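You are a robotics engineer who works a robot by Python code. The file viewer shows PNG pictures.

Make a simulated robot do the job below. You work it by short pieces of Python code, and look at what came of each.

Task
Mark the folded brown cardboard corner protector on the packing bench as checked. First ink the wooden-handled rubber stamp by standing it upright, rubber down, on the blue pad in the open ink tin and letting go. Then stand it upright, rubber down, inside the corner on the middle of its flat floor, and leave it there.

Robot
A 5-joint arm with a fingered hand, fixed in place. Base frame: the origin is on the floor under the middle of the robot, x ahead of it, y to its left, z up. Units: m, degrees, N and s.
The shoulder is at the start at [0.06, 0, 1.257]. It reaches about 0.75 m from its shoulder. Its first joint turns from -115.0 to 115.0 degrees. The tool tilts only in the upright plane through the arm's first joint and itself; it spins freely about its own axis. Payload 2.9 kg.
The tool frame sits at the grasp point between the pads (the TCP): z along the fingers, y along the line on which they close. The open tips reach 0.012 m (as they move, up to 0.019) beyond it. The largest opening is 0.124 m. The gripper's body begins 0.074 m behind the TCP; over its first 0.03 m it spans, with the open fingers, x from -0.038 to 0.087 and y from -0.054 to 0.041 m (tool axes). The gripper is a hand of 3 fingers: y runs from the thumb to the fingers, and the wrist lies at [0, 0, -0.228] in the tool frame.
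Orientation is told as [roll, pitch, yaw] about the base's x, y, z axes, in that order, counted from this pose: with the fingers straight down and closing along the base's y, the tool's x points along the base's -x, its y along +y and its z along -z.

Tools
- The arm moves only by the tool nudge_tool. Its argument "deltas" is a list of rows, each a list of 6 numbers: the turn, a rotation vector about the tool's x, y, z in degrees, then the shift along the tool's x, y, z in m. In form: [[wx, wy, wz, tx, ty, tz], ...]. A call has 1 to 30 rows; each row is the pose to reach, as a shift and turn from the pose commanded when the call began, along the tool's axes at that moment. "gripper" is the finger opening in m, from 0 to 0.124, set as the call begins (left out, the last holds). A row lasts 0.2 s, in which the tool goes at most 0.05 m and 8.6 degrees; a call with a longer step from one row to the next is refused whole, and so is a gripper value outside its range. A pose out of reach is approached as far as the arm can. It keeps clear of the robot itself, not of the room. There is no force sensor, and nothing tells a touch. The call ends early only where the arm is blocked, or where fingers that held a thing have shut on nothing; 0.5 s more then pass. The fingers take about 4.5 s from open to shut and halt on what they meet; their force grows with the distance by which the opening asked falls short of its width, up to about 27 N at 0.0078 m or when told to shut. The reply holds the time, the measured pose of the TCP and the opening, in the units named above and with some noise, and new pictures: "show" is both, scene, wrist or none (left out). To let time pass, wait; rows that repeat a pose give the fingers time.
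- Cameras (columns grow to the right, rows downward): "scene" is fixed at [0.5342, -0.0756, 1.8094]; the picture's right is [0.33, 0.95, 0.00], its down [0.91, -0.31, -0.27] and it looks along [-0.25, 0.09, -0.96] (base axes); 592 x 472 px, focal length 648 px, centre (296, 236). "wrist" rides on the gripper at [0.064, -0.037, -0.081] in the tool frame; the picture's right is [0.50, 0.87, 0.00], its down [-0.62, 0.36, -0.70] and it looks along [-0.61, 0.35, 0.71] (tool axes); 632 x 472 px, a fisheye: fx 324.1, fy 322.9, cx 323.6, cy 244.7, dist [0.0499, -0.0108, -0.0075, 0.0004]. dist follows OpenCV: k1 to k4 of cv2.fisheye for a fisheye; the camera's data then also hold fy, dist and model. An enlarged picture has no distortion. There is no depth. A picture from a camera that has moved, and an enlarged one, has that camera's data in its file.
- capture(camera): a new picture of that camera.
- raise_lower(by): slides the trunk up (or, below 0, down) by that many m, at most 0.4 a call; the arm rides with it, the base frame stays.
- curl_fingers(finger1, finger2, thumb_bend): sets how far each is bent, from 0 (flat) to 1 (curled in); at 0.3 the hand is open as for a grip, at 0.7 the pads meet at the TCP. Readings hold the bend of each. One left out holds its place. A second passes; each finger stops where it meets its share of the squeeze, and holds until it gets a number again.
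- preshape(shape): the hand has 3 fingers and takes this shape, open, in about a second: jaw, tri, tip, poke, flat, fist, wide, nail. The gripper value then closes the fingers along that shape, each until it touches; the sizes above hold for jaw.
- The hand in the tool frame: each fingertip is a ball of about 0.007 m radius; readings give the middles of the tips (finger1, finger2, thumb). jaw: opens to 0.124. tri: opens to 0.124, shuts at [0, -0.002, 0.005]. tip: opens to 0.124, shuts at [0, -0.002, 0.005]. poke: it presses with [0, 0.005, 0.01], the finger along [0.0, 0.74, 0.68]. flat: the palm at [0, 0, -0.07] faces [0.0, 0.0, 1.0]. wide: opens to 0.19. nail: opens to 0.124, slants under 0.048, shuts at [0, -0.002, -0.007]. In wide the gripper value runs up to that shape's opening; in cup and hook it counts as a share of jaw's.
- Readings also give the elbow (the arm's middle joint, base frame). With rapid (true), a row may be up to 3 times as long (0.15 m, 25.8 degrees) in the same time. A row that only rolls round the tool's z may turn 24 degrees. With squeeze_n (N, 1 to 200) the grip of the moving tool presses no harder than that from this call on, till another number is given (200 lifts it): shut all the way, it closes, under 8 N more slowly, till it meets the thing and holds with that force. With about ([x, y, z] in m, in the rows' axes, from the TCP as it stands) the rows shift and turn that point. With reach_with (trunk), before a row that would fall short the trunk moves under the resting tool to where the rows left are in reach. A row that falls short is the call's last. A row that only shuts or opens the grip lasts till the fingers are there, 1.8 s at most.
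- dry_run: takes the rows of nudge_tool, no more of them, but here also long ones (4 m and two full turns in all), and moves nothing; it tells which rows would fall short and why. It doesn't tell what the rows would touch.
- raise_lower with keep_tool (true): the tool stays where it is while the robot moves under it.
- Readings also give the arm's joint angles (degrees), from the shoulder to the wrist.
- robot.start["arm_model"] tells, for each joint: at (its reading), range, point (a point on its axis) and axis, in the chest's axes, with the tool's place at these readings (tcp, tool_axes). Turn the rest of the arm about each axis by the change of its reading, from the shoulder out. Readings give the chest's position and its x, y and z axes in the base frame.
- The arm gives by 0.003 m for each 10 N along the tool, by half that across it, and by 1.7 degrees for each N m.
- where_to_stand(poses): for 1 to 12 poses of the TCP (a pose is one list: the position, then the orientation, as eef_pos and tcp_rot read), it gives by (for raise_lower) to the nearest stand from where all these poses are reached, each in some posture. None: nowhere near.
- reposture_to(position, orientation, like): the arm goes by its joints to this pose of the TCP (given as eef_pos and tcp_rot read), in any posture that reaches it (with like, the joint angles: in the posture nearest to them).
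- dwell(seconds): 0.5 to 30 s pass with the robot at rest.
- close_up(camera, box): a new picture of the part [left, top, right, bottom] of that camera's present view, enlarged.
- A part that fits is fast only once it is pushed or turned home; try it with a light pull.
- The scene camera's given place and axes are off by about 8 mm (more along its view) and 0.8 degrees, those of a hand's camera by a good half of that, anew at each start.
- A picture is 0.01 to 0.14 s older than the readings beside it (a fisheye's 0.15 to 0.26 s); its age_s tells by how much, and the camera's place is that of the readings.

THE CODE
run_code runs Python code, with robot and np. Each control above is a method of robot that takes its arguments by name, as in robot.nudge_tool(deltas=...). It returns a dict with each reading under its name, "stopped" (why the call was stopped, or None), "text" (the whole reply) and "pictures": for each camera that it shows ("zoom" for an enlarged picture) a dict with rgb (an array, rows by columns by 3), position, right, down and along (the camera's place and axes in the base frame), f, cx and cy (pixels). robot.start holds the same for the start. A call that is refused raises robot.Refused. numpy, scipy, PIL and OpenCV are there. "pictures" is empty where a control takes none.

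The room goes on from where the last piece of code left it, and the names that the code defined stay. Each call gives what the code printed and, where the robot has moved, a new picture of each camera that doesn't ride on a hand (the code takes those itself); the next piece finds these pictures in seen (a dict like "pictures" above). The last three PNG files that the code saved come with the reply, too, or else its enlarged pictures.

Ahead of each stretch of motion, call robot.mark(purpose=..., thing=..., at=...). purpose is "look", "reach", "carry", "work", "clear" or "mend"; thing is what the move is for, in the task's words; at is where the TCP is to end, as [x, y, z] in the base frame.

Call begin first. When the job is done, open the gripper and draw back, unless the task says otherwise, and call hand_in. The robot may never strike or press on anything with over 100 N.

Request:
begin()

```text
The code runs in /workdir/runs/start0.
clock: 0.0
eef_pos: [0.2728, -0.2707, 1.1589]
tcp_rot: [0.0, -0.1, 0.0]
grip_width: 0.1239
shape: jaw
bend: [0.3, 0.3, 0.3]
fingertips: [[0.0592, 0.0337, 0.0051], [-0.059, 0.0343, 0.0049], [0.0, -0.0688, 0.0052]]
joint angles: [51.8, 24.4, 0.0, 106.4, 0.0, 49.2, -141.8]
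elbow: [0.1557, -0.1171, 1.5116]
trunk travel left (down, up): [-0.798, 0.192]
chest position: [0.0001, -0.0002, 1.2563]
chest axes: [[1.0, -0.0002, 0.0], [0.0002, 1.0, 0.0], [0.0, 0.0, 1.0]]
at 0 s; pictures: scene
```

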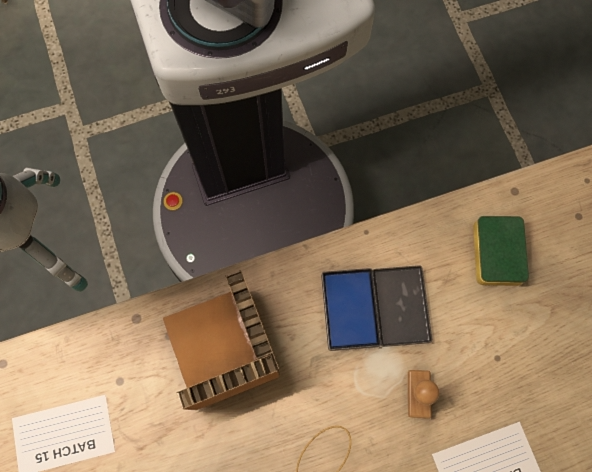

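```python
import pprint
s=robot.start
for k,v in s.items():
    if k!='pictures': print(k, v)
for k,p in s['pictures'].items():
    print(k,{a:b for a,b in p.items() if a!='rgb'})
from PIL import Image
def save(p,n): Image.fromarray(p['rgb']).save(n)
z1=robot.close_up(camera='scene',box=[380,350,470,430])['pictures']['zoom']; save(z1,'z1.png')
z2=robot.close_up(camera='scene',box=[145,255,305,425])['pictures']['zoom']; save(z2,'z2.png')
w0=robot.capture(camera='wrist')['pictures']['wrist']; save(w0,'w0.png')
for p in (z1,z2,w0): print(p['rgb'].shape,{a:b for a,b in p.items() if a!='rgb'})
```

```text
stopped None
text clock: 0.0
eef_pos: [0.2728, -0.2707, 1.1589]
tcp_rot: [0.0, -0.1, 0.0]
grip_width: 0.1239
shape: jaw
bend: [0.3, 0.3, 0.3]
fingertips: [[0.0592, 0.0337, 0.0051], [-0.059, 0.0343, 0.0049], [0.0, -0.0688, 0.0052]]
joint angles: [51.8, 24.4, 0.0, 106.4, 0.0, 49.2, -141.8]
elbow: [0.1557, -0.1171, 1.5116]
trunk travel left (down, up): [-0.798, 0.192]
chest position: [0.0001, -0.0002, 1.2563]
chest axes: [[1.0, -0.0002, 0.0], [0.0002, 1.0, 0.0], [0.0, 0.0, 1.0]]
clock 0.0
eef_pos [0.2728, -0.2707, 1.1589]
tcp_rot [0.0, -0.1, 0.0]
grip_width 0.1239
shape jaw
bend [0.3, 0.3, 0.3]
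fingertips [[0.0592, 0.0337, 0.0051], [-0.059, 0.0343, 0.0049], [0.0, -0.0688, 0.0052]]
joint angles [51.8, 24.4, 0.0, 106.4, 0.0, 49.2, -141.8]
elbow [0.1557, -0.1171, 1.5116]
trunk travel left (down, up) [-0.798, 0.192]
chest position [0.0001, -0.0002, 1.2563]
chest axes [[1.0, -0.0002, 0.0], [0.0002, 1.0, 0.0], [0.0, 0.0, 1.0]]
arm_model {'at': [51.84, 24.42, 0.0, 106.42, 0.0, 49.16, -141.83], 'range': [[-112.0, 112.0], [-18.0, 155.0], [0.0, 0.0], [2.0, 147.0], [0.0, 0.0], [-115.0, 115.0], [-172.0, 172.0]], 'point': [[0.06, 0.0, -0.0999], [0.06, 0.0, 0.0001], [0.0825, -0.0287, 0.0804], [0.1536, -0.1192, 0.254], [0.2008, -0.1792, 0.2316], [0.2727, -0.2707, 0.131], [0.2727, -0.2707, 0.061]], 'axis': [[0.0, 0.0, -1.0], [0.7863, 0.6179, 0.0], [0.0, 0.0, 0.0], [0.7863, 0.6179, 0.0], [0.0, 0.0, 0.0], [0.7863, 0.6179, 0.0], [0.0, 0.0, -1.0]], 'slides': [False, False, False, False, False, False, False], 'tcp': [0.2727, -0.2707, -0.0972], 'tool_axes': [[-1.0, 0.0002, 0.0], [0.0002, 1.0, 0.0], [0.0, 0.0, -1.0]]}
scene {'position': array([ 0.5342, -0.0756,  1.8094]), 'right': array([0.3262, 0.9453, 0.    ]), 'down': array([ 0.9107, -0.3143, -0.2681]), 'along': array([-0.2534,  0.0874, -0.9634]), 'f': 648.4, 'cx': 296.0, 'cy': 236.0, 'age_s': 0.046}
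wrist {'position': array([ 0.2086, -0.308 ,  1.2397]), 'right': array([-5.011e-01,  8.653e-01,  5.000e-04]), 'down': array([0.6167, 0.3568, 0.7016]), 'along': array([ 0.607 ,  0.3519, -0.7126]), 'f': 324.1, 'cx': 323.6, 'cy': 244.7, 'fy': 322.9, 'dist': array([ 0.0499, -0.0108, -0.0075,  0.0004]), 'model': 'fisheye', 'age_s': 0.192}
(472, 592, 3) {'position': array([ 0.5342, -0.0756,  1.8094]), 'right': array([0.3262, 0.9453, 0.    ]), 'down': array([ 0.9107, -0.3143, -0.2681]), 'along': array([-0.2534,  0.0874, -0.9634]), 'f': 3825.6, 'cx': -465.1, 'cy': -672.6, 'age_s': 0.046}
(472, 592, 3) {'position': array([ 0.5342, -0.0756,  1.8094]), 'right': array([0.3262, 0.9453, 0.    ]), 'down': array([ 0.9107, -0.3143, -0.2681]), 'along': array([-0.2534,  0.0874, -0.9634]), 'f': 1800.3, 'cx': 493.1, 'cy': -52.8, 'age_s': 0.046}
(472, 632, 3) {'position': array([ 0.2086, -0.308 ,  1.2397]), 'right': array([-5.011e-01,  8.653e-01,  5.000e-04]), 'down': array([0.6167, 0.3568, 0.7016]), 'along': array([ 0.607 ,  0.3519, -0.7126]), 'f': 324.1, 'cx': 323.6, 'cy': 244.7, 'fy': 322.9, 'dist': array([ 0.0499, -0.0108, -0.0075,  0.0004]), 'model': 'fisheye', 'age_s': 0.192}
at 0 s; pictures: z1.png, z2.png, w0.png
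```

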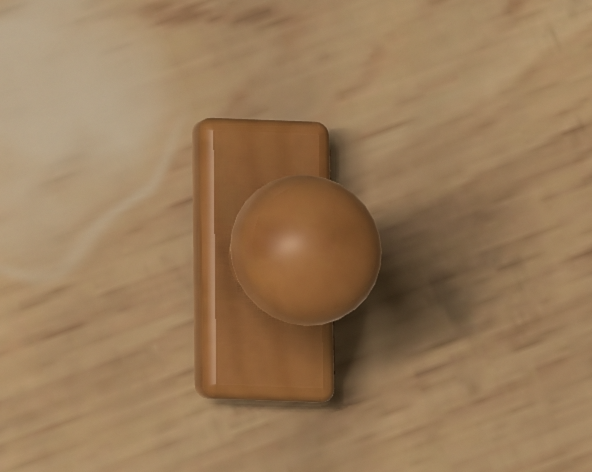

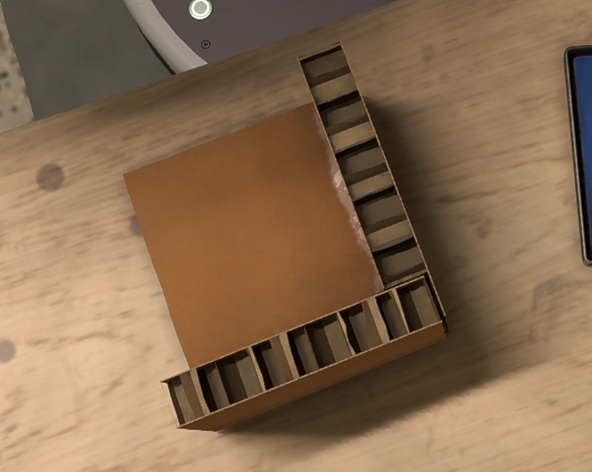

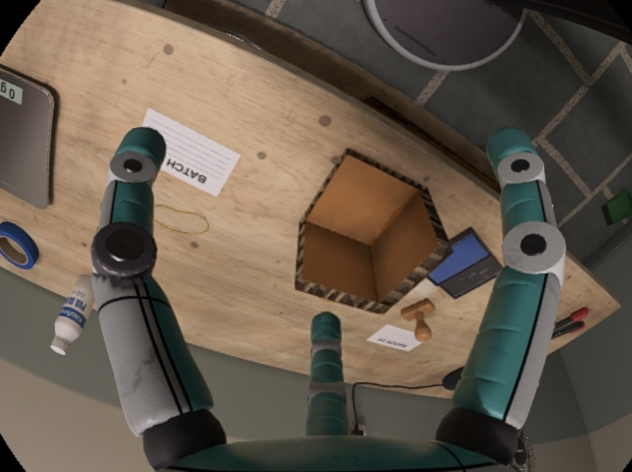

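```python
wz1=robot.close_up(camera='wrist',box=[385,285,455,350])['pictures']['zoom']; save(wz1,'wz1.png')
wz2=robot.close_up(camera='wrist',box=[280,140,470,325])['pictures']['zoom']; save(wz2,'wz2.png')
wz3=robot.close_up(camera='wrist',box=[415,215,515,310])['pictures']['zoom']; save(wz3,'wz3.png')
for p in (wz1,wz2,wz3): print(p['rgb'].shape,{a:b for a,b in p.items() if a!='rgb'})
```

```text
(632, 632, 3) {'position': array([ 0.2086, -0.308 ,  1.2397]), 'right': array([-5.011e-01,  8.653e-01,  5.000e-04]), 'down': array([0.6167, 0.3568, 0.7016]), 'along': array([ 0.607 ,  0.3519, -0.7126]), 'f': 2357.6, 'cx': -429.4, 'cy': -250.3, 'age_s': 0.192}
(632, 632, 3) {'position': array([ 0.2086, -0.308 ,  1.2397]), 'right': array([-5.011e-01,  8.653e-01,  5.000e-04]), 'down': array([0.6167, 0.3568, 0.7016]), 'along': array([ 0.607 ,  0.3519, -0.7126]), 'f': 994.1, 'cx': 138.4, 'cy': 358.9, 'age_s': 0.192}
(632, 632, 3) {'position': array([ 0.2086, -0.308 ,  1.2397]), 'right': array([-5.011e-01,  8.653e-01,  5.000e-04]), 'down': array([0.6167, 0.3568, 0.7016]), 'along': array([ 0.607 ,  0.3519, -0.7126]), 'f': 1672.1, 'cx': -482.7, 'cy': 210.9, 'age_s': 0.192}
at 0 s; pictures: wz1.png, wz2.png, wz3.png
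```

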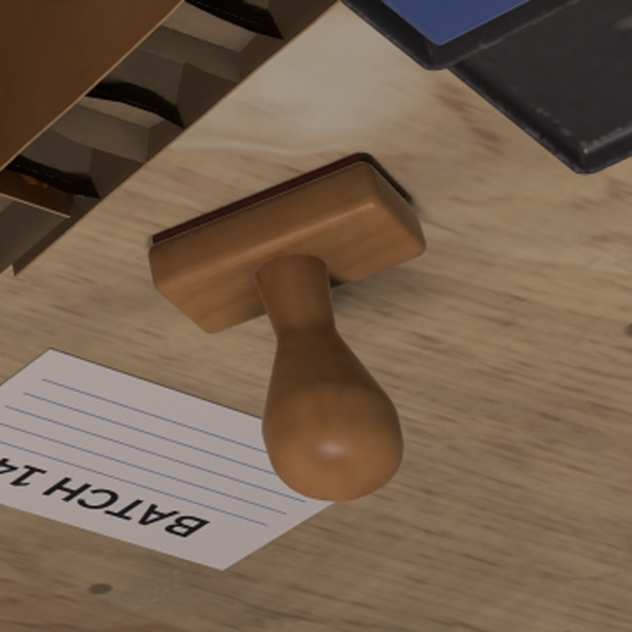

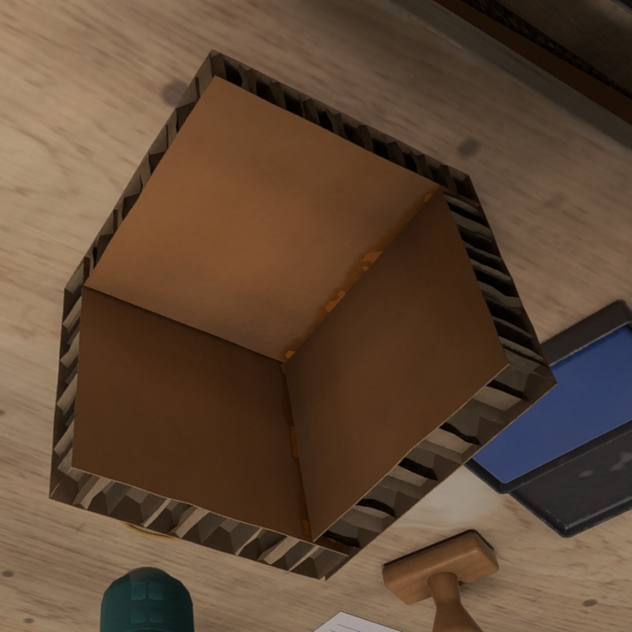

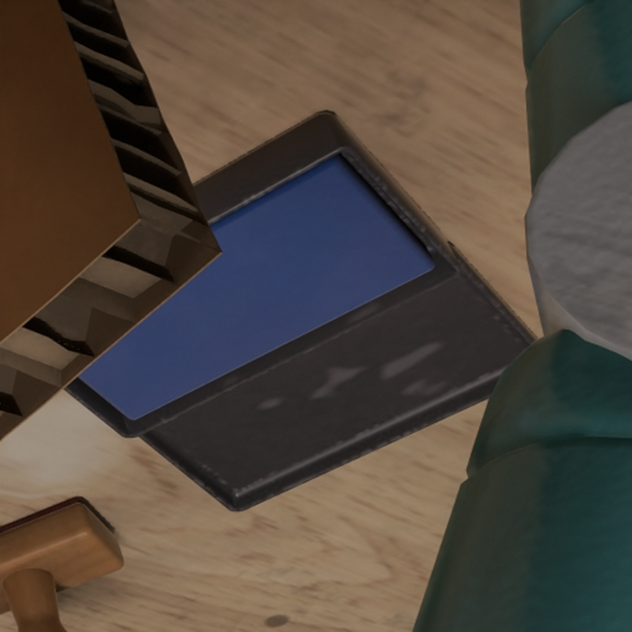

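```python
import cv2
z3=robot.close_up(camera='scene',box=[310,255,445,360])['pictures']['zoom']; save(z3,'z3.png')
sc0=robot.start['pictures']['scene']
def ray(p,uv):
    u,v=uv
    if p.get('model')=='fisheye':
        K=np.array([[p['f'],0,p['cx']],[0,p['fy'],p['cy']],[0,0,1]])
        x,y=cv2.fisheye.undistortPoints(np.array([[[u,v]]],float),K,np.array(p['dist']))[0,0]
    else:
        x=(u-p['cx'])/p['f']; y=(v-p['cy'])/p['f']
    d=x*np.array(p['right'])+y*np.array(p['down'])+np.array(p['along'])
    return np.array(p['position']),d/np.linalg.norm(d)
def tri(*obs):
    A=np.zeros((3,3));b=np.zeros(3);R=[ray(p,uv) for p,uv in obs]
    for o,d in R:
        M=np.eye(3)-np.outer(d,d);A+=M;b+=M@o
    X=np.linalg.solve(A,b)
    return X,[np.linalg.norm(np.cross(X-o,d)) for o,d in R]
def onz(p,uv,z):
    o,d=ray(p,uv);return o+d*(z-o[2])/d[2]
np.set_printoptions(precision=4,suppress=True)
pts={'ball':((z1,(306,250)),(wz1,(333,432))),
'floor free corner':((z2,(124,175)),(wz2,(217,77))),
'floor near wall':((z2,(313,102)),(wz2,(442,188))),
'wallY top in near':((z2,(299,59)),(wz2,(508,364))),
'wallY top out near':((z2,(340,42)),(wz2,(556,382))),
'wallX top in':((z2,(162,381)),(wz2,(72,468))),
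'wallX top out':((z2,(179,427)),(wz2,(50,497))),
'top out corner':((z2,(445,320)),(wz2,(325,580))),
'top in corner':((z2,(384,291)),(wz2,(313,542))),
'knot1':((z2,(50,177)),(w0,(325,121))),
'knot2':((sc0,(120,381)),(w0,(261.5,155.5))),
'card1':((sc0,(105,396)),(w0,(241,156))),
'card2':((sc0,(13,418)),(w0,(148,108))),
}
for k,o in pts.items(): print(k,*tri(*o))
```

```text
ball [0.5572 0.0954 0.9572] [np.float64(0.004910626318584096), np.float64(0.004910626318584193)]
floor free corner [ 0.3485 -0.2013  0.9226] [np.float64(0.005461431219272224), np.float64(0.005461431219272133)]
floor near wall [ 0.3438 -0.1026  0.9251] [np.float64(0.005520211333519538), np.float64(0.005520211333519493)]
wallY top in near [ 0.3437 -0.1004  1.0184] [np.float64(0.004163171216111261), np.float64(0.004163171216111254)]
wallY top out near [ 0.3421 -0.0808  1.0181] [np.float64(0.004076216573015934), np.float64(0.0040762165730158974)]
wallX top in [ 0.4593 -0.1959  1.0175] [np.float64(0.005307674741253848), np.float64(0.005307674741253902)]
wallX top out [ 0.4799 -0.1944  1.016 ] [np.float64(0.005398019944527045), np.float64(0.005398019944527119)]
top out corner [ 0.4733 -0.0737  1.0159] [np.float64(0.005518315512656974), np.float64(0.0055183155126571105)]
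top in corner [ 0.4532 -0.0949  1.0171] [np.float64(0.005332850725271912), np.float64(0.0053328507252720005)]
knot1 [ 0.3334 -0.2398  0.902 ] [np.float64(0.005290253822822184), np.float64(0.005290253822822119)]
knot2 [ 0.4091 -0.2835  0.8991] [np.float64(0.005469192995471895), np.float64(0.005469192995471761)]
card1 [ 0.4217 -0.3066  0.8993] [np.float64(0.00665694902711125), np.float64(0.006656949027111146)]
card2 [ 0.4109 -0.4332  0.8964] [np.float64(0.00535324785554202), np.float64(0.005353247855542097)]
at 0 s; pictures: z3.png
```

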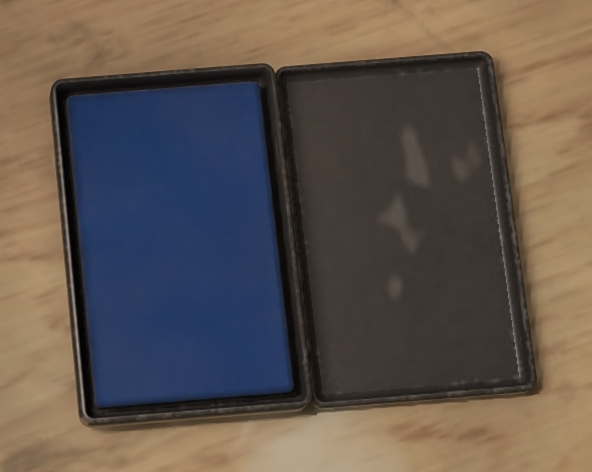

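```python
from scipy.spatial.transform import Rotation as Rot
R0=np.diag([-1.,1,-1])
def Rof(rpy): return Rot.from_euler('xyz',rpy,degrees=True).as_matrix()@R0
def proj(p,X):
    d=np.array(X)-np.array(p['position'])
    c=np.array([d@p['right'],d@p['down'],d@p['along']])
    if p.get('model')=='fisheye':
        r=np.hypot(c[0],c[1]);th=np.arctan2(r,c[2]);k=p['dist']
        td=th*(1+k[0]*th**2+k[1]*th**4+k[2]*th**6+k[3]*th**8)
        return np.array([p['cx']+p['f']*td*c[0]/r,p['cy']+p['fy']*td*c[1]/r])
    return np.array([p['cx']+p['f']*c[0]/c[2],p['cy']+p['f']*c[1]/c[2]])
def tips(r): return [np.array(r['eef_pos'])+Rof(r['tcp_rot'])@np.array(t) for t in r['fingertips']]
ims=[];tipz=[]
for X in tips(s):
    u,v=proj(w0,X);print(u,v,proj(sc0,X))
    p=robot.close_up(camera='wrist',box=[int(u-40),int(v-40),int(u+40),int(v+40)])['pictures']['zoom'];tipz.append(p)
    im=p['rgb'].copy()
    o=np.array(p['position']);d=X-o;D=np.linalg.norm(d);d/=D
    a=np.cross(d,[0,0,1]);a/=np.linalg.norm(a);b=np.cross(d,a)
    for t in np.linspace(0,2*np.pi,60):
        q=proj(p,X+0.007*(a*np.cos(t)+b*np.sin(t)));cv2.circle(im,(int(q[0]),int(q[1])),1,(255,0,0),-1)
    q=proj(p,X);cv2.circle(im,(int(q[0]),int(q[1])),3,(255,255,0),-1);print(q,p['f'])
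    ims.append(im)
Image.fromarray(np.hstack(ims)).save('tips.png')
z4=robot.close_up(camera='scene',box=[0,160,120,300])['pictures']['zoom']
im=z4['rgb'].copy()
for X in tips(s):
    q=proj(z4,X);print(q);cv2.circle(im,(int(q[0]),int(q[1])),int(0.007*z4['f']/0.68),(255,0,0),1)
Image.fromarray(im).save('z4.png')
print(robot.dry_run(deltas=[[0,0,0,-(0.557-0.2728),0.095+0.2707,0.11],[0,0,0,-(0.557-0.2728),0.095+0.2707,0.205]])['text'])
print(robot.where_to_stand(poses=[[0.557,0.095,0.95,0,0,0],[0.557,0.095,1.05,0,0,0],[0.44,0.04,0.97,0,0,5],[0.40,-0.15,0.97,0,0,20],[0.40,-0.15,1.12,0,0,20]])['text'])
```

```text
510.2951902387832 143.875324631683 [ 57.4105 175.2828]
[279.0914 350.3339] 1603.8
323.9417962698422 326.37542310494786 [ 84.5454 276.6438]
[323.1325 308.1088] 2357.6
135.16460737858293 143.7556911100828 [-25.6001 255.8767]
[356.4363 349.8165] 1589.4
[193.4885  51.49  ]
[284.9743 393.2319]
[-86.3842 323.2149]
every row is in reach
fingertips at the last pose, as now bent (base frame): [[0.498, 0.129, 0.949], [0.616, 0.129, 0.949], [0.557, 0.026, 0.949]]
by: None
at 0 s; pictures: scene, tips.png, z4.png
```

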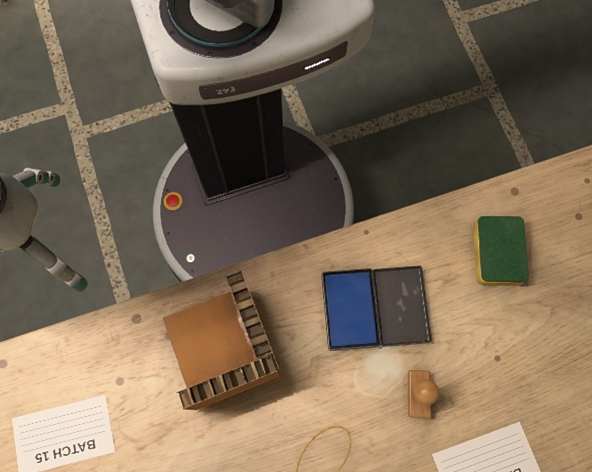

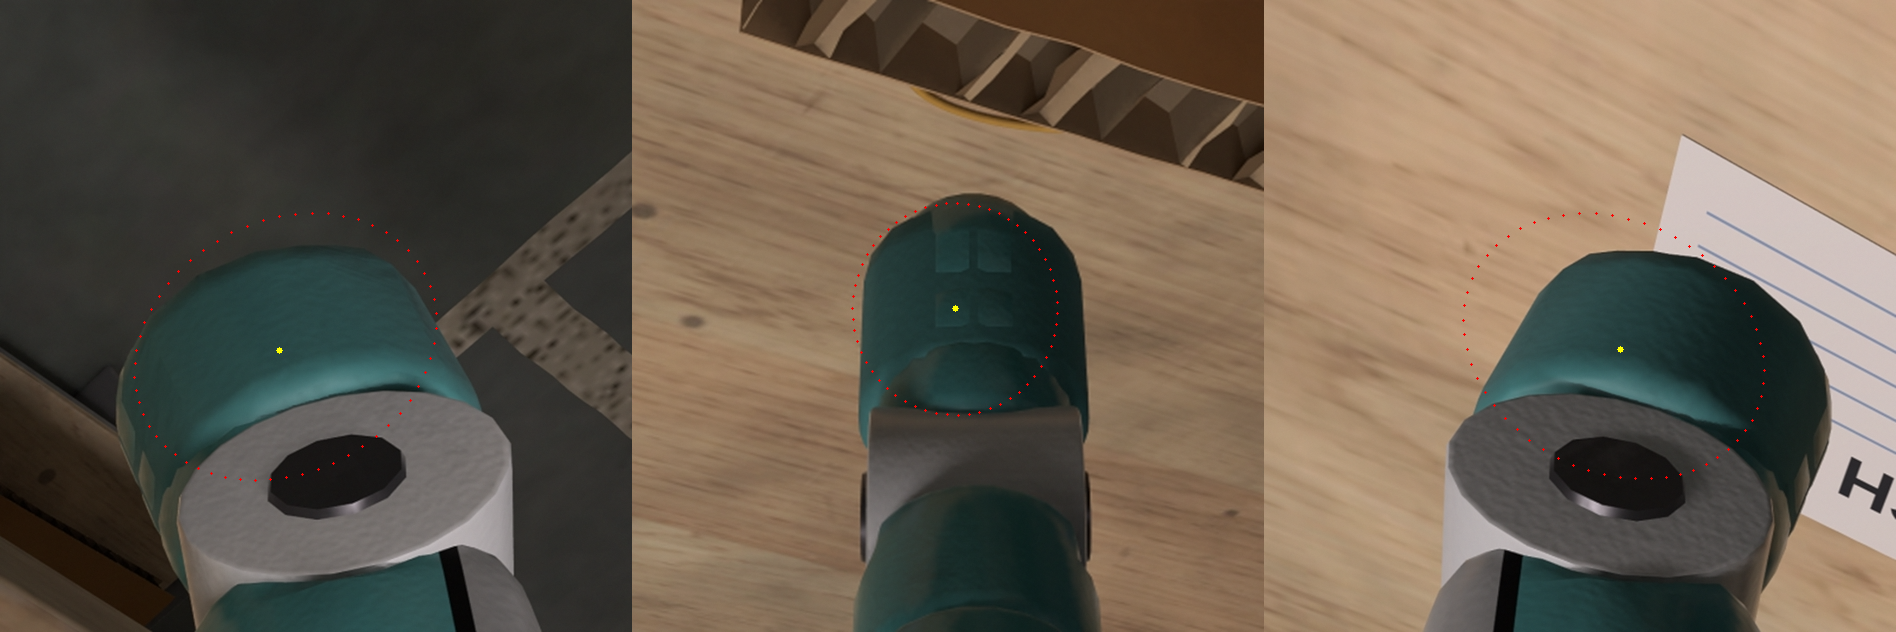

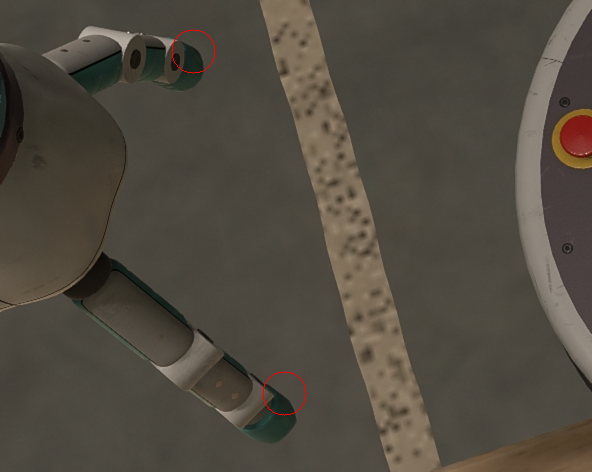

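```python
from scipy.optimize import least_squares
def tag(p,cam,r=None):
    p['cam']=cam
    if r is not None: p['R']=Rof(r['tcp_rot']); p['T']=np.array(r['eef_pos'])
    return p
for p in (sc0,z1,z2,z3,z4): tag(p,'s')
for p in (w0,wz1,wz2,wz3,*tipz): tag(p,'w',s)
def corr(p,x):
    q={k:v for k,v in p.items()}
    if p['cam']=='s': dp=x[0:3];dr=x[3:6]
    else: dp=p['R']@x[6:9];dr=p['R']@x[9:12]
    M=Rot.from_rotvec(dr).as_matrix()
    q['position']=p['position']+dp
    for k in ('right','down','along'): q[k]=M@p[k]
    return q
T0=tips(s)
known=[(tipz[0],(265,385),T0[0],0.001),(tipz[1],(339,303),T0[1],0.001),(tipz[2],(388,388),T0[2],0.001),
       (z4,(181,69),T0[0],0.001),(z4,(272,419),T0[1],0.001)]
pts['pad far right']=((z3,(294,390)),(wz3,(134,420)))
pts['pad near right']=((z3,(260,82)),(wz3,(435,267)))
def rres(q,uv,X):
    o,d=ray(q,uv);e=X-o;return e-d*(e@d),np.linalg.norm(e)
def ba(pts,known,flat=(),verbose=True):
    names=list(pts)
    x0=np.concatenate([np.zeros(12)]+[tri(*pts[n])[0] for n in names])
    sig=np.array([.006]*2+[.01]+[np.radians(.6)]*3+[.003]*3+[np.radians(.35)]*3)
    def f(x):
        r=[x[:12]/sig];cache={}
        def C(p):
            if id(p) not in cache: cache[id(p)]=corr(p,x)
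            return cache[id(p)]
        P={n:x[12+3*i:15+3*i] for i,n in enumerate(names)}
        for n in names:
            for p,uv in pts[n]:
                e,D=rres(C(p),uv,P[n]);r.append(e/np.hypot(0.0005,D*1.2/p['f']))
        for p,uv,X,sg in known: r.append(rres(C(p),uv,X)[0]/sg)
        for g in flat:
            z=np.array([P[n][2] for n in g]);r.append((z-z.mean())/0.0004)
        return np.concatenate(r)
    o=least_squares(f,x0,x_scale=0.001)
    cov=np.linalg.inv(o.jac.T@o.jac);sd=np.sqrt(np.diag(cov))
    P={n:o.x[12+3*i:15+3*i] for i,n in enumerate(names)}
    if verbose:
        print('cost',o.cost,'scene',o.x[:3],np.degrees(o.x[3:6]),'wrist',o.x[6:9],np.degrees(o.x[9:12]))
        for i,n in enumerate(names): print(n,P[n],sd[12+3*i:15+3*i],[round(1000*np.linalg.norm(rres(corr(p,o.x),uv,P[n])[0]),1).item() for p,uv in pts[n]])
    return o.x[:12],P
flat=[['knot1','knot2','card1','card2'],['floor free corner','floor near wall'],['wallY top in near','wallY top out near','wallX top in','wallX top out','top out corner','top in corner'],['pad far right','pad near right']]
cal,P=ba(pts,known,flat)
for ps in [[0.557,0.095,0.95,0,0,0],[0.557,0.095,1.05,0,0,0],[0.44,0.04,0.97,0,0,5],[0.40,-0.15,0.97,0,0,20],[0.40,-0.15,1.12,0,0,20]]:
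    print(ps,robot.where_to_stand(poses=[ps])['text'])
```

```text
cost 7.436570995717515 scene [-0.0048  0.0007 -0.0115] [ 0.2201  0.418  -0.0186] wrist [ 0.0017 -0.0022 -0.0011] [-0.1119 -0.0576  0.0656]
ball [0.5493 0.0927 0.9627] [0.0033 0.004  0.0037] [0.1, 0.1]
floor free corner [ 0.3432 -0.1994  0.9264] [0.0015 0.0014 0.0033] [0.5, 0.4]
floor near wall [ 0.339  -0.1009  0.9266] [0.0016 0.0021 0.0033] [0.8, 0.7]
wallY top in near [ 0.3395 -0.099   1.0201] [0.0013 0.0017 0.0021] [0.3, 0.2]
wallY top out near [ 0.338  -0.0796  1.02  ] [0.0013 0.0019 0.0021] [0.2, 0.2]
wallX top in [ 0.4529 -0.1944  1.0202] [0.0019 0.0013 0.0021] [0.3, 0.4]
wallX top out [ 0.4728 -0.1932  1.02  ] [0.0021 0.0014 0.0021] [0.2, 0.2]
top out corner [ 0.467  -0.0738  1.02  ] [0.0021 0.0021 0.0022] [0.6, 0.7]
top in corner [ 0.4474 -0.0944  1.0201] [0.002  0.0019 0.0022] [0.4, 0.4]
knot1 [ 0.3282 -0.2374  0.9056] [0.0016 0.0014 0.0039] [0.1, 0.3]
knot2 [ 0.4021 -0.2806  0.9056] [0.0023 0.0017 0.0039] [0.4, 0.3]
card1 [ 0.4144 -0.3032  0.9056] [0.0024 0.0018 0.0039] [1.0, 0.7]
card2 [ 0.4028 -0.4264  0.9056] [0.0025 0.0024 0.0039] [0.4, 0.3]
pad far right [0.468  0.0634 0.9159] [0.0027 0.0036 0.0039] [0.1, 0.1]
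pad near right [0.3741 0.0877 0.9159] [0.0022 0.0038 0.0039] [0.7, 0.7]
[0.557, 0.095, 0.95, 0, 0, 0] by: None
[0.557, 0.095, 1.05, 0, 0, 0] by: None
[0.44, 0.04, 0.97, 0, 0, 5] by: 0.0
[0.4, -0.15, 0.97, 0, 0, 20] by: 0.0
[0.4, -0.15, 1.12, 0, 0, 20] by: 0.0
at 0 s; pictures: scene
```

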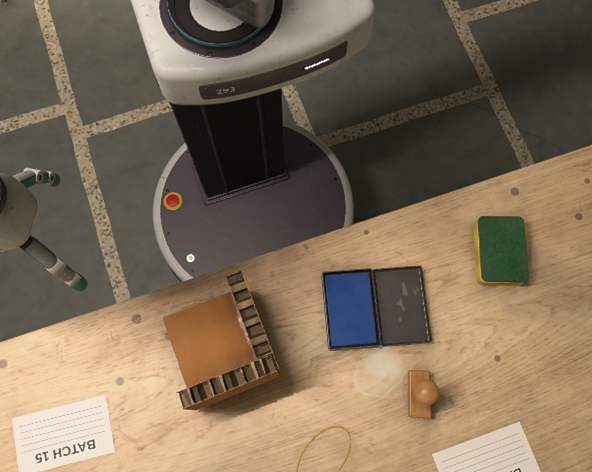

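```python
C=lambda p: corr(p,cal)
zt=P['knot1'][2]
def angw(p,a,b,X):
    q=C(p);o,d1=ray(q,a);_,d2=ray(q,b);return np.arccos(d1@d2)*np.linalg.norm(X-o)
print('ball dia',angw(z1,(231,250),(382,250),P['ball']),angw(wz1,(264,420),(403,445),P['ball']))
def onaxis(p,uv,xy):
    o,d=ray(C(p),uv);t=((np.array(xy)-o[:2])@d[:2])/(d[:2]@d[:2]);return o+t*d
b=P['ball']
for n,uv in (('neck',(305,335)),('foot',(293,280))): print(n,onaxis(wz1,uv,b[:2]))
print('neck dia',angw(wz1,(277,342),(335,330),b))
for uv in ((153,236),(362,152),(412,203)): print('rubber',onz(C(wz1),uv,zt))
for uv in ((209,119),(329,122),(334,402),(212,398)): print('block top',onz(C(z1),uv,zt+0.018))
pad=[onz(C(z3),uv,P['pad far right'][2]) for uv in ((66,96),(260,82),(294,390),(95,406))];print(np.array(pad),np.mean(pad,0))
def rows_to(cur,way,ends=None):
    "cur=(pos,yaw) commanded; way=list of (pos,yaw)"
    Rc=Rof([0,0,cur[1]]);out=[]
    for p,y in way:
        w=Rot.from_matrix(Rc.T@Rof([0,0,y])).as_rotvec(degrees=True)
        out.append([*map(float,w),*map(float,Rc.T@(np.array(p)-cur[0]))])
    return out
cur=(np.array([0.2727,-0.2707,1.159]),0.0)
for z in (1.05,0.96,0.95):
    print(robot.dry_run(deltas=rows_to(cur,[([0.549,0.093,z],-3)]))['text'])
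for x in (0.56,0.565,0.57,0.575,0.58):
    print(x,robot.dry_run(deltas=rows_to(cur,[([x,0.095,0.96],-3)]))['text'])
print(robot.where_to_stand(poses=[[0.549,0.093,0.96,0,0,0]])['text'])
```

```text
ball dia 0.03147941444935265 0.030875169754874084
neck [0.5498 0.0922 0.937 ]
foot [0.5495 0.0925 0.9217]
neck dia 0.013541771980551459
rubber [0.5692 0.0687 0.9056]
rubber [0.5164 0.0891 0.9056]
rubber [0.5261 0.1148 0.9056]
block top [0.5167 0.0908 0.9236]
block top [0.5261 0.116  0.9236]
block top [0.5825 0.094  0.9236]
block top [0.5729 0.0689 0.9236]
[[0.3578 0.0283 0.9159]
 [0.3736 0.0881 0.9159]
 [0.4679 0.0634 0.9159]
 [0.4525 0.0038 0.9159]] [0.4129 0.0459 0.9159]
every row is in reach
fingertips at the last pose, as now bent (base frame): [[0.492, 0.13, 1.045], [0.61, 0.124, 1.045], [0.545, 0.024, 1.045]]
every row is in reach
fingertips at the last pose, as now bent (base frame): [[0.492, 0.13, 0.955], [0.61, 0.124, 0.955], [0.545, 0.024, 0.955]]
every row is in reach
fingertips at the last pose, as now bent (base frame): [[0.492, 0.13, 0.945], [0.61, 0.124, 0.945], [0.545, 0.024, 0.945]]
0.56 every row is in reach
fingertips at the last pose, as now bent (base frame): [[0.503, 0.132, 0.955], [0.621, 0.126, 0.955], [0.556, 0.026, 0.955]]
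0.565 every row is in reach
fingertips at the last pose, as now bent (base frame): [[0.508, 0.132, 0.955], [0.626, 0.126, 0.955], [0.561, 0.026, 0.955]]
0.57 every row is in reach
fingertips at the last pose, as now bent (base frame): [[0.513, 0.132, 0.955], [0.631, 0.126, 0.955], [0.566, 0.026, 0.955]]
0.575 would fall short: row 1 (row 1: the arm is stretched; short by 0.005 m and 0.0 degrees; the last pose is in reach with the trunk moved by -0.05 m; with reach_with the robot looks for a place from which the rows are in reach)
fingertips at the last pose, as now bent (base frame): [[0.518, 0.132, 0.955], [0.636, 0.126, 0.955], [0.571, 0.026, 0.955]]
0.58 would fall short: row 1 (row 1: the arm is stretched; short by 0.011 m and 0.0 degrees; no clear posture reaches the last pose from here; with reach_with the robot looks for a place from which the rows are in reach)
fingertips at the last pose, as now bent (base frame): [[0.523, 0.132, 0.955], [0.641, 0.126, 0.955], [0.576, 0.026, 0.955]]
by: None
at 0 s; pictures: scene
```

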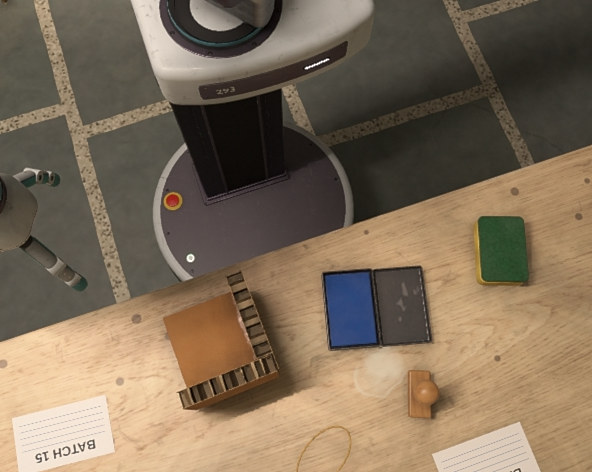

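```python
from math import comb
def bez(ctrl,n,y0,y1,ease=True,yspan=(0,1)):
    ctrl=np.array(ctrl,float);k=len(ctrl)-1
    t=np.linspace(0,1,600)
    B=sum(comb(k,i)*(t**i*(1-t)**(k-i))[:,None]*ctrl[i] for i in range(k+1))
    L=np.r_[0,np.cumsum(np.linalg.norm(np.diff(B,axis=0),axis=1))];L/=L[-1]
    u=np.arange(1,n+1)/n
    if ease: u=u*u*(3-2*u)
    out=[]
    for a in u:
        g=np.clip((a-yspan[0])/(yspan[1]-yspan[0]),0,1)
        out.append((np.array([np.interp(a,L,B[:,j]) for j in range(3)]),y0+(y1-y0)*g))
    return out
def go(way,**kw):
    global cur
    r=robot.nudge_tool(deltas=rows_to(cur,way),**kw)
    cur=(np.array(way[-1][0],float),way[-1][1])
    print(r['text']);print('stopped',r['stopped'],'cmd',cur)
    return r
pre=np.array([0.549,0.093,1.015])
way=bez([cur[0],[0.45,-0.037,1.14],[0.549,0.093,1.11],pre],17,0,-6)
print(np.array([w[0] for w in way]), np.linalg.norm(np.diff([w[0] for w in way],axis=0),axis=1).max())
robot.mark(purpose='reach',thing='wooden-handled rubber stamp',at=[0.549,0.093,0.964])
r1=go(way,gripper=0.06)
c=robot.capture(camera='wrist');w1=tag(c['pictures']['wrist'],'w',r1);save(w1,'w1.png');print(c['text'])
```

```text
[[ 0.2758 -0.2667  1.1587]
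 [ 0.2844 -0.2552  1.1577]
 [ 0.298  -0.2374  1.1561]
 [ 0.3157 -0.2141  1.154 ]
 [ 0.3367 -0.1864  1.1511]
 [ 0.3603 -0.1552  1.1474]
 [ 0.3858 -0.1217  1.1428]
 [ 0.4123 -0.0867  1.137 ]
 [ 0.4391 -0.0515  1.1298]
 [ 0.4653 -0.017   1.1207]
 [ 0.49    0.0154  1.1091]
 [ 0.512   0.0444  1.0944]
 [ 0.5299  0.0679  1.0761]
 [ 0.5419  0.0837  1.0547]
 [ 0.5475  0.091   1.0343]
 [ 0.5489  0.0929  1.0201]
 [ 0.549   0.093   1.015 ]] 0.04485348552259269
clock: 4.5
eef_pos: [0.5479, 0.0931, 1.0131]
tcp_rot: [-0.2, 0.1, -6.0]
grip_width: 0.059
shape: jaw
bend: [0.51, 0.51, 0.51]
fingertips: [[0.0314, 0.0183, 0.0048], [-0.0318, 0.0186, 0.005], [0.0, -0.0354, 0.0045]]
joint angles: [-10.7, 68.5, 0.0, 52.8, 0.0, 58.5, -73.4]
elbow: [0.3418, 0.0547, 1.3323]
joints allow a turn about the tool's z of: [240.0, -90.0]
trunk travel left (down, up): [-0.798, 0.192]
chest position: [0.0017, 0.0006, 1.2571]
chest axes: [[1.0, 0.0, -0.0013], [0.0, 1.0, -0.0015], [0.0013, 0.0015, 1.0]]
stopped None cmd (array([0.549, 0.093, 1.015]), np.float64(-6.0))
taken
at 4 s; pictures: scene, w1.png
```

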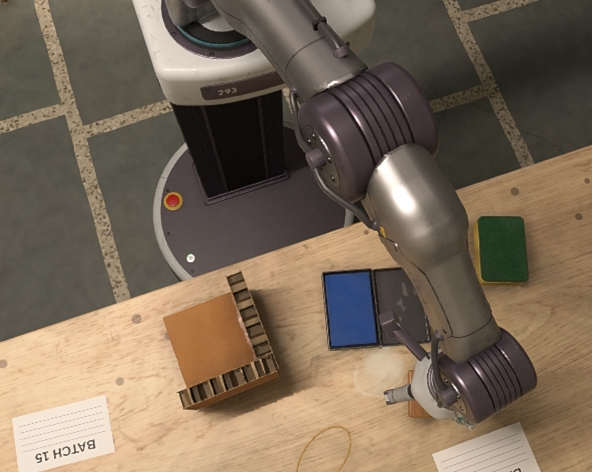

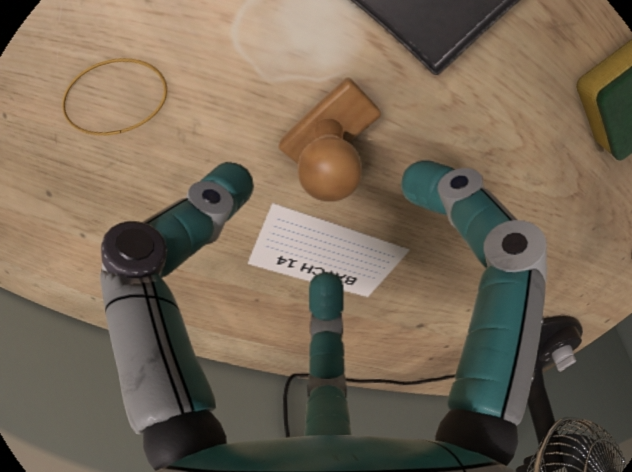

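```python
w1a=tag(robot.close_up(camera='wrist',box=[262,70,398,206])['pictures']['zoom'],'w',r1);save(w1a,'w1a.png')
w1b=tag(robot.close_up(camera='wrist',box=[240,165,420,345])['pictures']['zoom'],'w',r1);save(w1b,'w1b.png')
z5=tag(robot.close_up(camera='scene',box=[370,330,550,472])['pictures']['zoom'],'s');save(z5,'z5.png')
print(w1['position'],w1a['position'],w1a['along'],w1a['f'],w1a['cx'],w1a['cy'])
print(proj(C(w1a),P['ball']))
for X in tips(r1): print(proj(C(w1),X),proj(C(z5),X))
```

```text
[0.4822 0.0632 1.0964] [0.4822 0.0632 1.0964] [ 0.6394  0.2865 -0.7134] 1312.3 286.2 789.6
[290.1241 432.9793]
[423.0512 177.9585] [234.3166 102.7007]
[327.2831 282.3285] [285.5031 277.1843]
[235.0209 179.1195] [116.2018 223.0341]
at 4 s; pictures: w1a.png, w1b.png, z5.png
```

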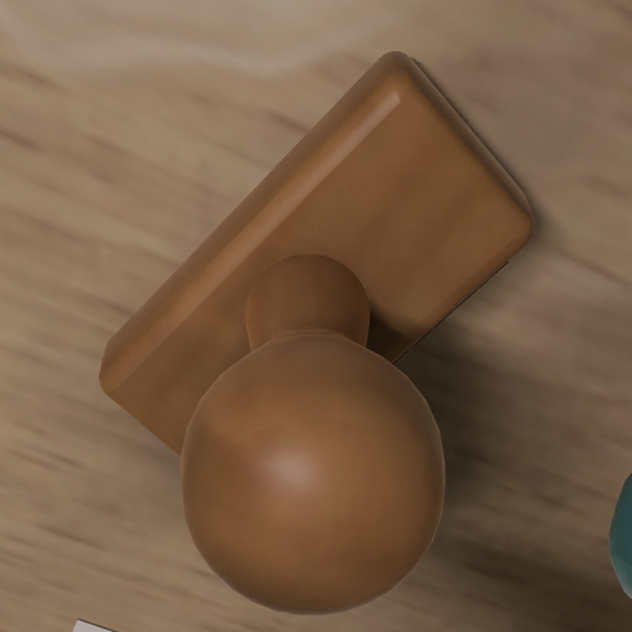

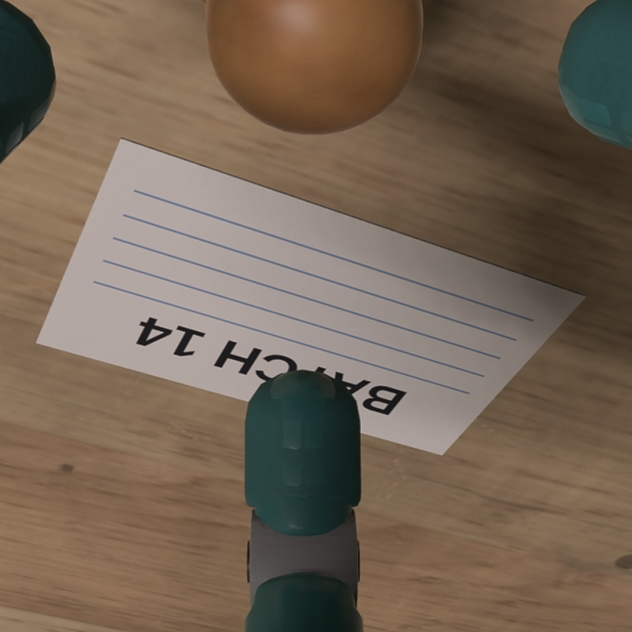

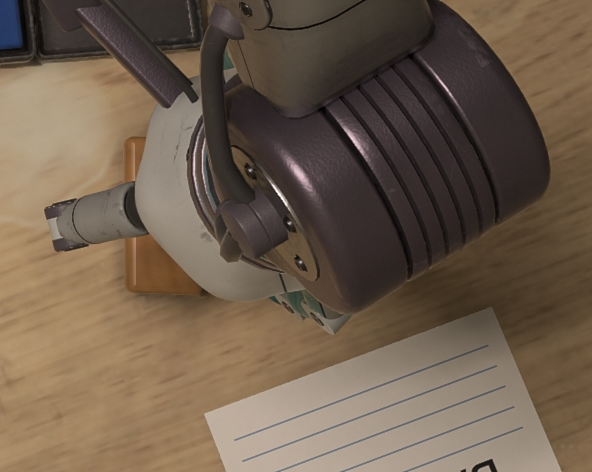

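```python
pts['ball']=((z1,(306,250)),(wz1,(333,430)),(w1a,(313,481)))
pts['c14a']=((z5,(205,413)),(w1b,(121,139)),(wz1,(50,349)))
pts['c14b']=((z5,(492,307)),(w1b,(585,296)))
pts['c14c']=((w1b,(443,455)),(wz1,(224,570)))
pts['l1']=((z5,(234,440)),(w1b,(134,190)),(wz1,(42,380)))
pts['l1e']=((z5,(488,345)),(w1b,(533,320)))
pts['l5e']=((w1b,(470,394)),(wz1,(268,526)))
pts['lid']=((w1,(437,72)),(z3,(534,390)),(wz3,(237,507)))
flat[0]+=['c14a','c14b','c14c','l1','l1e','l5e']
def ba(pts,known,flat=(),verbose=True):
    names=list(pts)
    allp=[p for n in names for p,_ in pts[n]]+[k[0] for k in known]
    views=sorted({tuple(p['T']) for p in allp if p['cam']=='w'});nv=len(views);N=len(names)
    x0=np.concatenate([np.zeros(12)]+[tri(*pts[n])[0] for n in names]+[np.zeros(6*nv)])
    sig=np.array([.006]*2+[.01]+[np.radians(.6)]*3+[.003]*3+[np.radians(.35)]*3)
    sv=np.tile([.0003]*3+[np.radians(.1)]*3,nv)
    def cc(p,x):
        y=x[:12].copy()
        if p['cam']=='w':
            i=12+3*N+6*views.index(tuple(p['T']));y[6:]+=x[i:i+6]
        return corr(p,y)
    def f(x):
        r=[x[:12]/sig,x[12+3*N:]/sv];cache={}
        def C(p):
            if id(p) not in cache: cache[id(p)]=cc(p,x)
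            return cache[id(p)]
        P={n:x[12+3*i:15+3*i] for i,n in enumerate(names)}
        for n in names:
            for p,uv in pts[n]:
                e,D=rres(C(p),uv,P[n]);r.append(e/np.hypot(0.0003,D*1.2/p['f']))
        for p,uv,X,sg in known: r.append(rres(C(p),uv,X)[0]/sg)
        for g in flat:
            z=np.array([P[n][2] for n in g]);r.append((z-z.mean())/0.0004)
        return np.concatenate(r)
    o=least_squares(f,x0,x_scale=0.001)
    cov=np.linalg.inv(o.jac.T@o.jac);sd=np.sqrt(np.diag(cov))
    P={n:o.x[12+3*i:15+3*i] for i,n in enumerate(names)}
    if verbose:
        print('cost',o.cost,'scene',o.x[:3],np.degrees(o.x[3:6]),'wrist',o.x[6:9],np.degrees(o.x[9:12]),'views',o.x[12+3*N:]/sv)
        for i,n in enumerate(names): print(n,P[n],sd[12+3*i:15+3*i],[round(1000*np.linalg.norm(rres(cc(p,o.x),uv,P[n])[0]),1).item() for p,uv in pts[n]])
    return o.x[:12],P
known=[(a,b,c_,0.0015) for a,b,c_,_ in known]
cal,P=ba(pts,known,flat)
print('ball dia',angw(z1,(231,250),(382,250),P['ball']),angw(wz1,(264,420),(403,445),P['ball']),angw(w1a,(181,481),(445,481),P['ball']))
```

```text
cost 15.518733304041485 scene [-0.0023  0.002  -0.002 ] [ 0.3209  0.2773 -0.1102] wrist [ 0.0023 -0.0029 -0.0014] [-0.2616 -0.1506  0.1511] views [-0.033  -0.0285 -0.0989  0.025   0.2044  0.026   0.1093 -0.0687  0.0538
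 -0.2385 -0.3273  0.0974]
ball [0.5547 0.098  0.9604] [0.0012 0.001  0.0015] [0.3, 0.4, 0.4]
floor free corner [ 0.345  -0.1981  0.923 ] [0.0011 0.001  0.0015] [0.5, 0.3]
floor near wall [ 0.3409 -0.0981  0.9233] [0.0011 0.0011 0.0015] [0.8, 0.7]
wallY top in near [ 0.3413 -0.0964  1.0182] [0.0009 0.0009 0.0012] [0.4, 0.2]
wallY top out near [ 0.3398 -0.0768  1.0181] [0.0009 0.001  0.0012] [0.3, 0.2]
wallX top in [ 0.4561 -0.1934  1.0183] [0.001  0.0009 0.0012] [0.3, 0.3]
wallX top out [ 0.4762 -0.1922  1.018 ] [0.0011 0.0009 0.0012] [0.2, 0.2]
top out corner [ 0.4706 -0.071   1.018 ] [0.001  0.001  0.0012] [0.6, 0.6]
top in corner [ 0.4507 -0.0919  1.0182] [0.001  0.0009 0.0012] [0.4, 0.4]
knot1 [ 0.3298 -0.2365  0.9015] [0.0013 0.0012 0.0017] [0.1, 0.3]
knot2 [ 0.4047 -0.2804  0.9015] [0.0017 0.0015 0.0017] [0.3, 0.2]
card1 [ 0.4172 -0.3033  0.9015] [0.0017 0.0015 0.0017] [1.1, 0.8]
card2 [ 0.4051 -0.4282  0.9015] [0.0018 0.0018 0.0017] [0.3, 0.3]
pad far right [0.472  0.0683 0.913 ] [0.0012 0.0011 0.0015] [0.1, 0.1]
pad near right [0.3769 0.0931 0.9129] [0.0011 0.0012 0.0015] [0.7, 0.7]
c14a [0.6325 0.0864 0.9014] [0.0014 0.0012 0.0017] [0.2, 0.1, 0.3]
c14b [0.6327 0.2129 0.9014] [0.0015 0.0015 0.0017] [0.3, 0.2]
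c14c [0.7085 0.2134 0.9015] [0.0019 0.0017 0.0018] [0.1, 0.1]
l1 [0.6458 0.0938 0.9016] [0.0014 0.0012 0.0017] [0.2, 0.2, 0.3]
l1e [0.6459 0.2054 0.9015] [0.0016 0.0015 0.0017] [0.1, 0.1]
l5e [0.6798 0.2059 0.9015] [0.0018 0.0016 0.0018] [0.1, 0.1]
lid [0.4956 0.141  0.9064] [0.0012 0.0013 0.0017] [1.4, 0.7, 0.5]
ball dia 0.031939897935651204 0.03132271258523157 0.03141044459783295
at 4 s; pictures: none, as the robot has not moved
```

```python
def toolray(p,uv):
    o,d=ray(C(p),uv);return p['R'].T@(o-p['T']),p['R'].T@d
def onplane(p,uv,ang,off):
    o,d=toolray(p,uv);rad=np.array([np.cos(np.radians(ang)),np.sin(np.radians(ang)),0]);n=np.array([-rad[1],rad[0],0])
    if o@n<0:n=-n
    X=o+d*(off-o@n)/(d@n);return np.array([X@rad,X[2]])
for nm,p,L in (('open',w0,[(-90,(124,245)),(30,(533,244)),(-90,(132,166)),(30,(519,166))]),('0.06',w1,[(-90,(134,243)),(30,(515,243)),(-90,(211,196)),(30,(459,182)),(-90,(102,248)),(30,(546,247))])):
    for a,uv in L: print(nm,a,uv,onplane(p,uv,a,0.008))
for uv in ((44,208),(55,250)):
    X=onz(C(z5),uv,1.013+0.025);print(Rof(r1['tcp_rot']).T@(X-r1['eef_pos']))
ex=P['top in corner']-P['wallY top in near'];ey=P['top in corner']-P['wallX top in']
print(np.linalg.norm(ex),np.degrees(np.arctan2(ex[1],ex[0])),np.linalg.norm(ey),np.degrees(np.arctan2(ey[1],ey[0])))
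mid=(P['top in corner']+P['floor free corner']+P['floor near wall']+P['wallX top in'])/4;print(mid)
pad=[onz(C(z3),uv,P['pad far right'][2]) for uv in ((66,96),(260,82),(294,390),(95,406))];print(np.array(pad),np.mean(pad,0))
```

```text
open -90 (124, 245) [ 0.0553 -0.0387]
open 30 (533, 244) [ 0.055  -0.0387]
open -90 (132, 166) [ 0.0648 -0.0137]
open 30 (519, 166) [ 0.0637 -0.0132]
0.06 -90 (134, 243) [ 0.0525 -0.0409]
0.06 30 (515, 243) [ 0.0499 -0.04  ]
0.06 -90 (211, 196) [ 0.0409 -0.0175]
0.06 30 (459, 182) [ 0.0451 -0.0138]
0.06 -90 (102, 248) [ 0.0581 -0.0451]
0.06 30 (546, 247) [ 0.0556 -0.044 ]
[ 0.0065 -0.0591 -0.0247]
[-0.0082 -0.0591 -0.0247]
0.10947977231702137 2.3708218182728222 0.10161211478254956 93.02737513896697
[ 0.3982 -0.1454  0.9707]
[[0.3603 0.0329 0.913 ]
 [0.3764 0.0935 0.913 ]
 [0.4719 0.0683 0.913 ]
 [0.4562 0.0078 0.913 ]] [0.4162 0.0506 0.913 ]
at 4 s; pictures: none, as the robot has not moved
```

```python
grasp=np.array([0.5556,0.098,0.9652])
robot.mark(purpose='reach',thing='wooden-handled rubber stamp',at=[0.5547,0.098,0.9635])
r2=go(bez([cur[0],grasp+[0,0,0.025],grasp],6,-6,-6))
w2=tag(robot.capture(camera='wrist')['pictures']['wrist'],'w',r2)
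w2a=tag(robot.close_up(camera='wrist',box=[220,100,440,320])['pictures']['zoom'],'w',r2)
def circ(im,p,X,rad,col=(255,0,0)):
    q=C(p);o=q['position'];d=X-o;D=np.linalg.norm(d);d/=D
    a=np.cross(d,[0,0,1]);a/=np.linalg.norm(a);b=np.cross(d,a);rr=rad/np.sqrt(1-(rad/D)**2)
    for t in np.linspace(0,2*np.pi,50):
        u=proj(q,X+rr*(a*np.cos(t)+b*np.sin(t)));cv2.circle(im,(int(round(u[0])),int(round(u[1]))),1,col,-1)
im=w2a['rgb'].copy();circ(im,w2a,P['ball'],0.0157)
for X in tips(r2): circ(im,w2a,X,0.007,(255,255,0))
Image.fromarray(im).save('w2a.png');save(w2,'w2.png')
```

```text
clock: 6.0
eef_pos: [0.5565, 0.0985, 0.9647]
tcp_rot: [-0.2, 0.1, -5.9]
grip_width: 0.059
shape: jaw
bend: [0.51, 0.51, 0.51]
fingertips: [[0.0314, 0.0183, 0.0048], [-0.0318, 0.0186, 0.005], [0.0, -0.0354, 0.0045]]
joint angles: [-11.1, 77.9, 0.0, 44.0, 0.0, 58.0, -73.0]
elbow: [0.3488, 0.0581, 1.288]
joints allow a turn about the tool's z of: [240.0, -100.0]
trunk travel left (down, up): [-0.798, 0.192]
chest position: [0.0018, 0.0007, 1.2571]
chest axes: [[1.0, 0.0, -0.0014], [0.0, 1.0, -0.0015], [0.0014, 0.0015, 1.0]]
stopped None cmd (array([0.5556, 0.098 , 0.9652]), np.float64(-6.0))
at 6 s; pictures: scene, w2a.png, w2.png
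```

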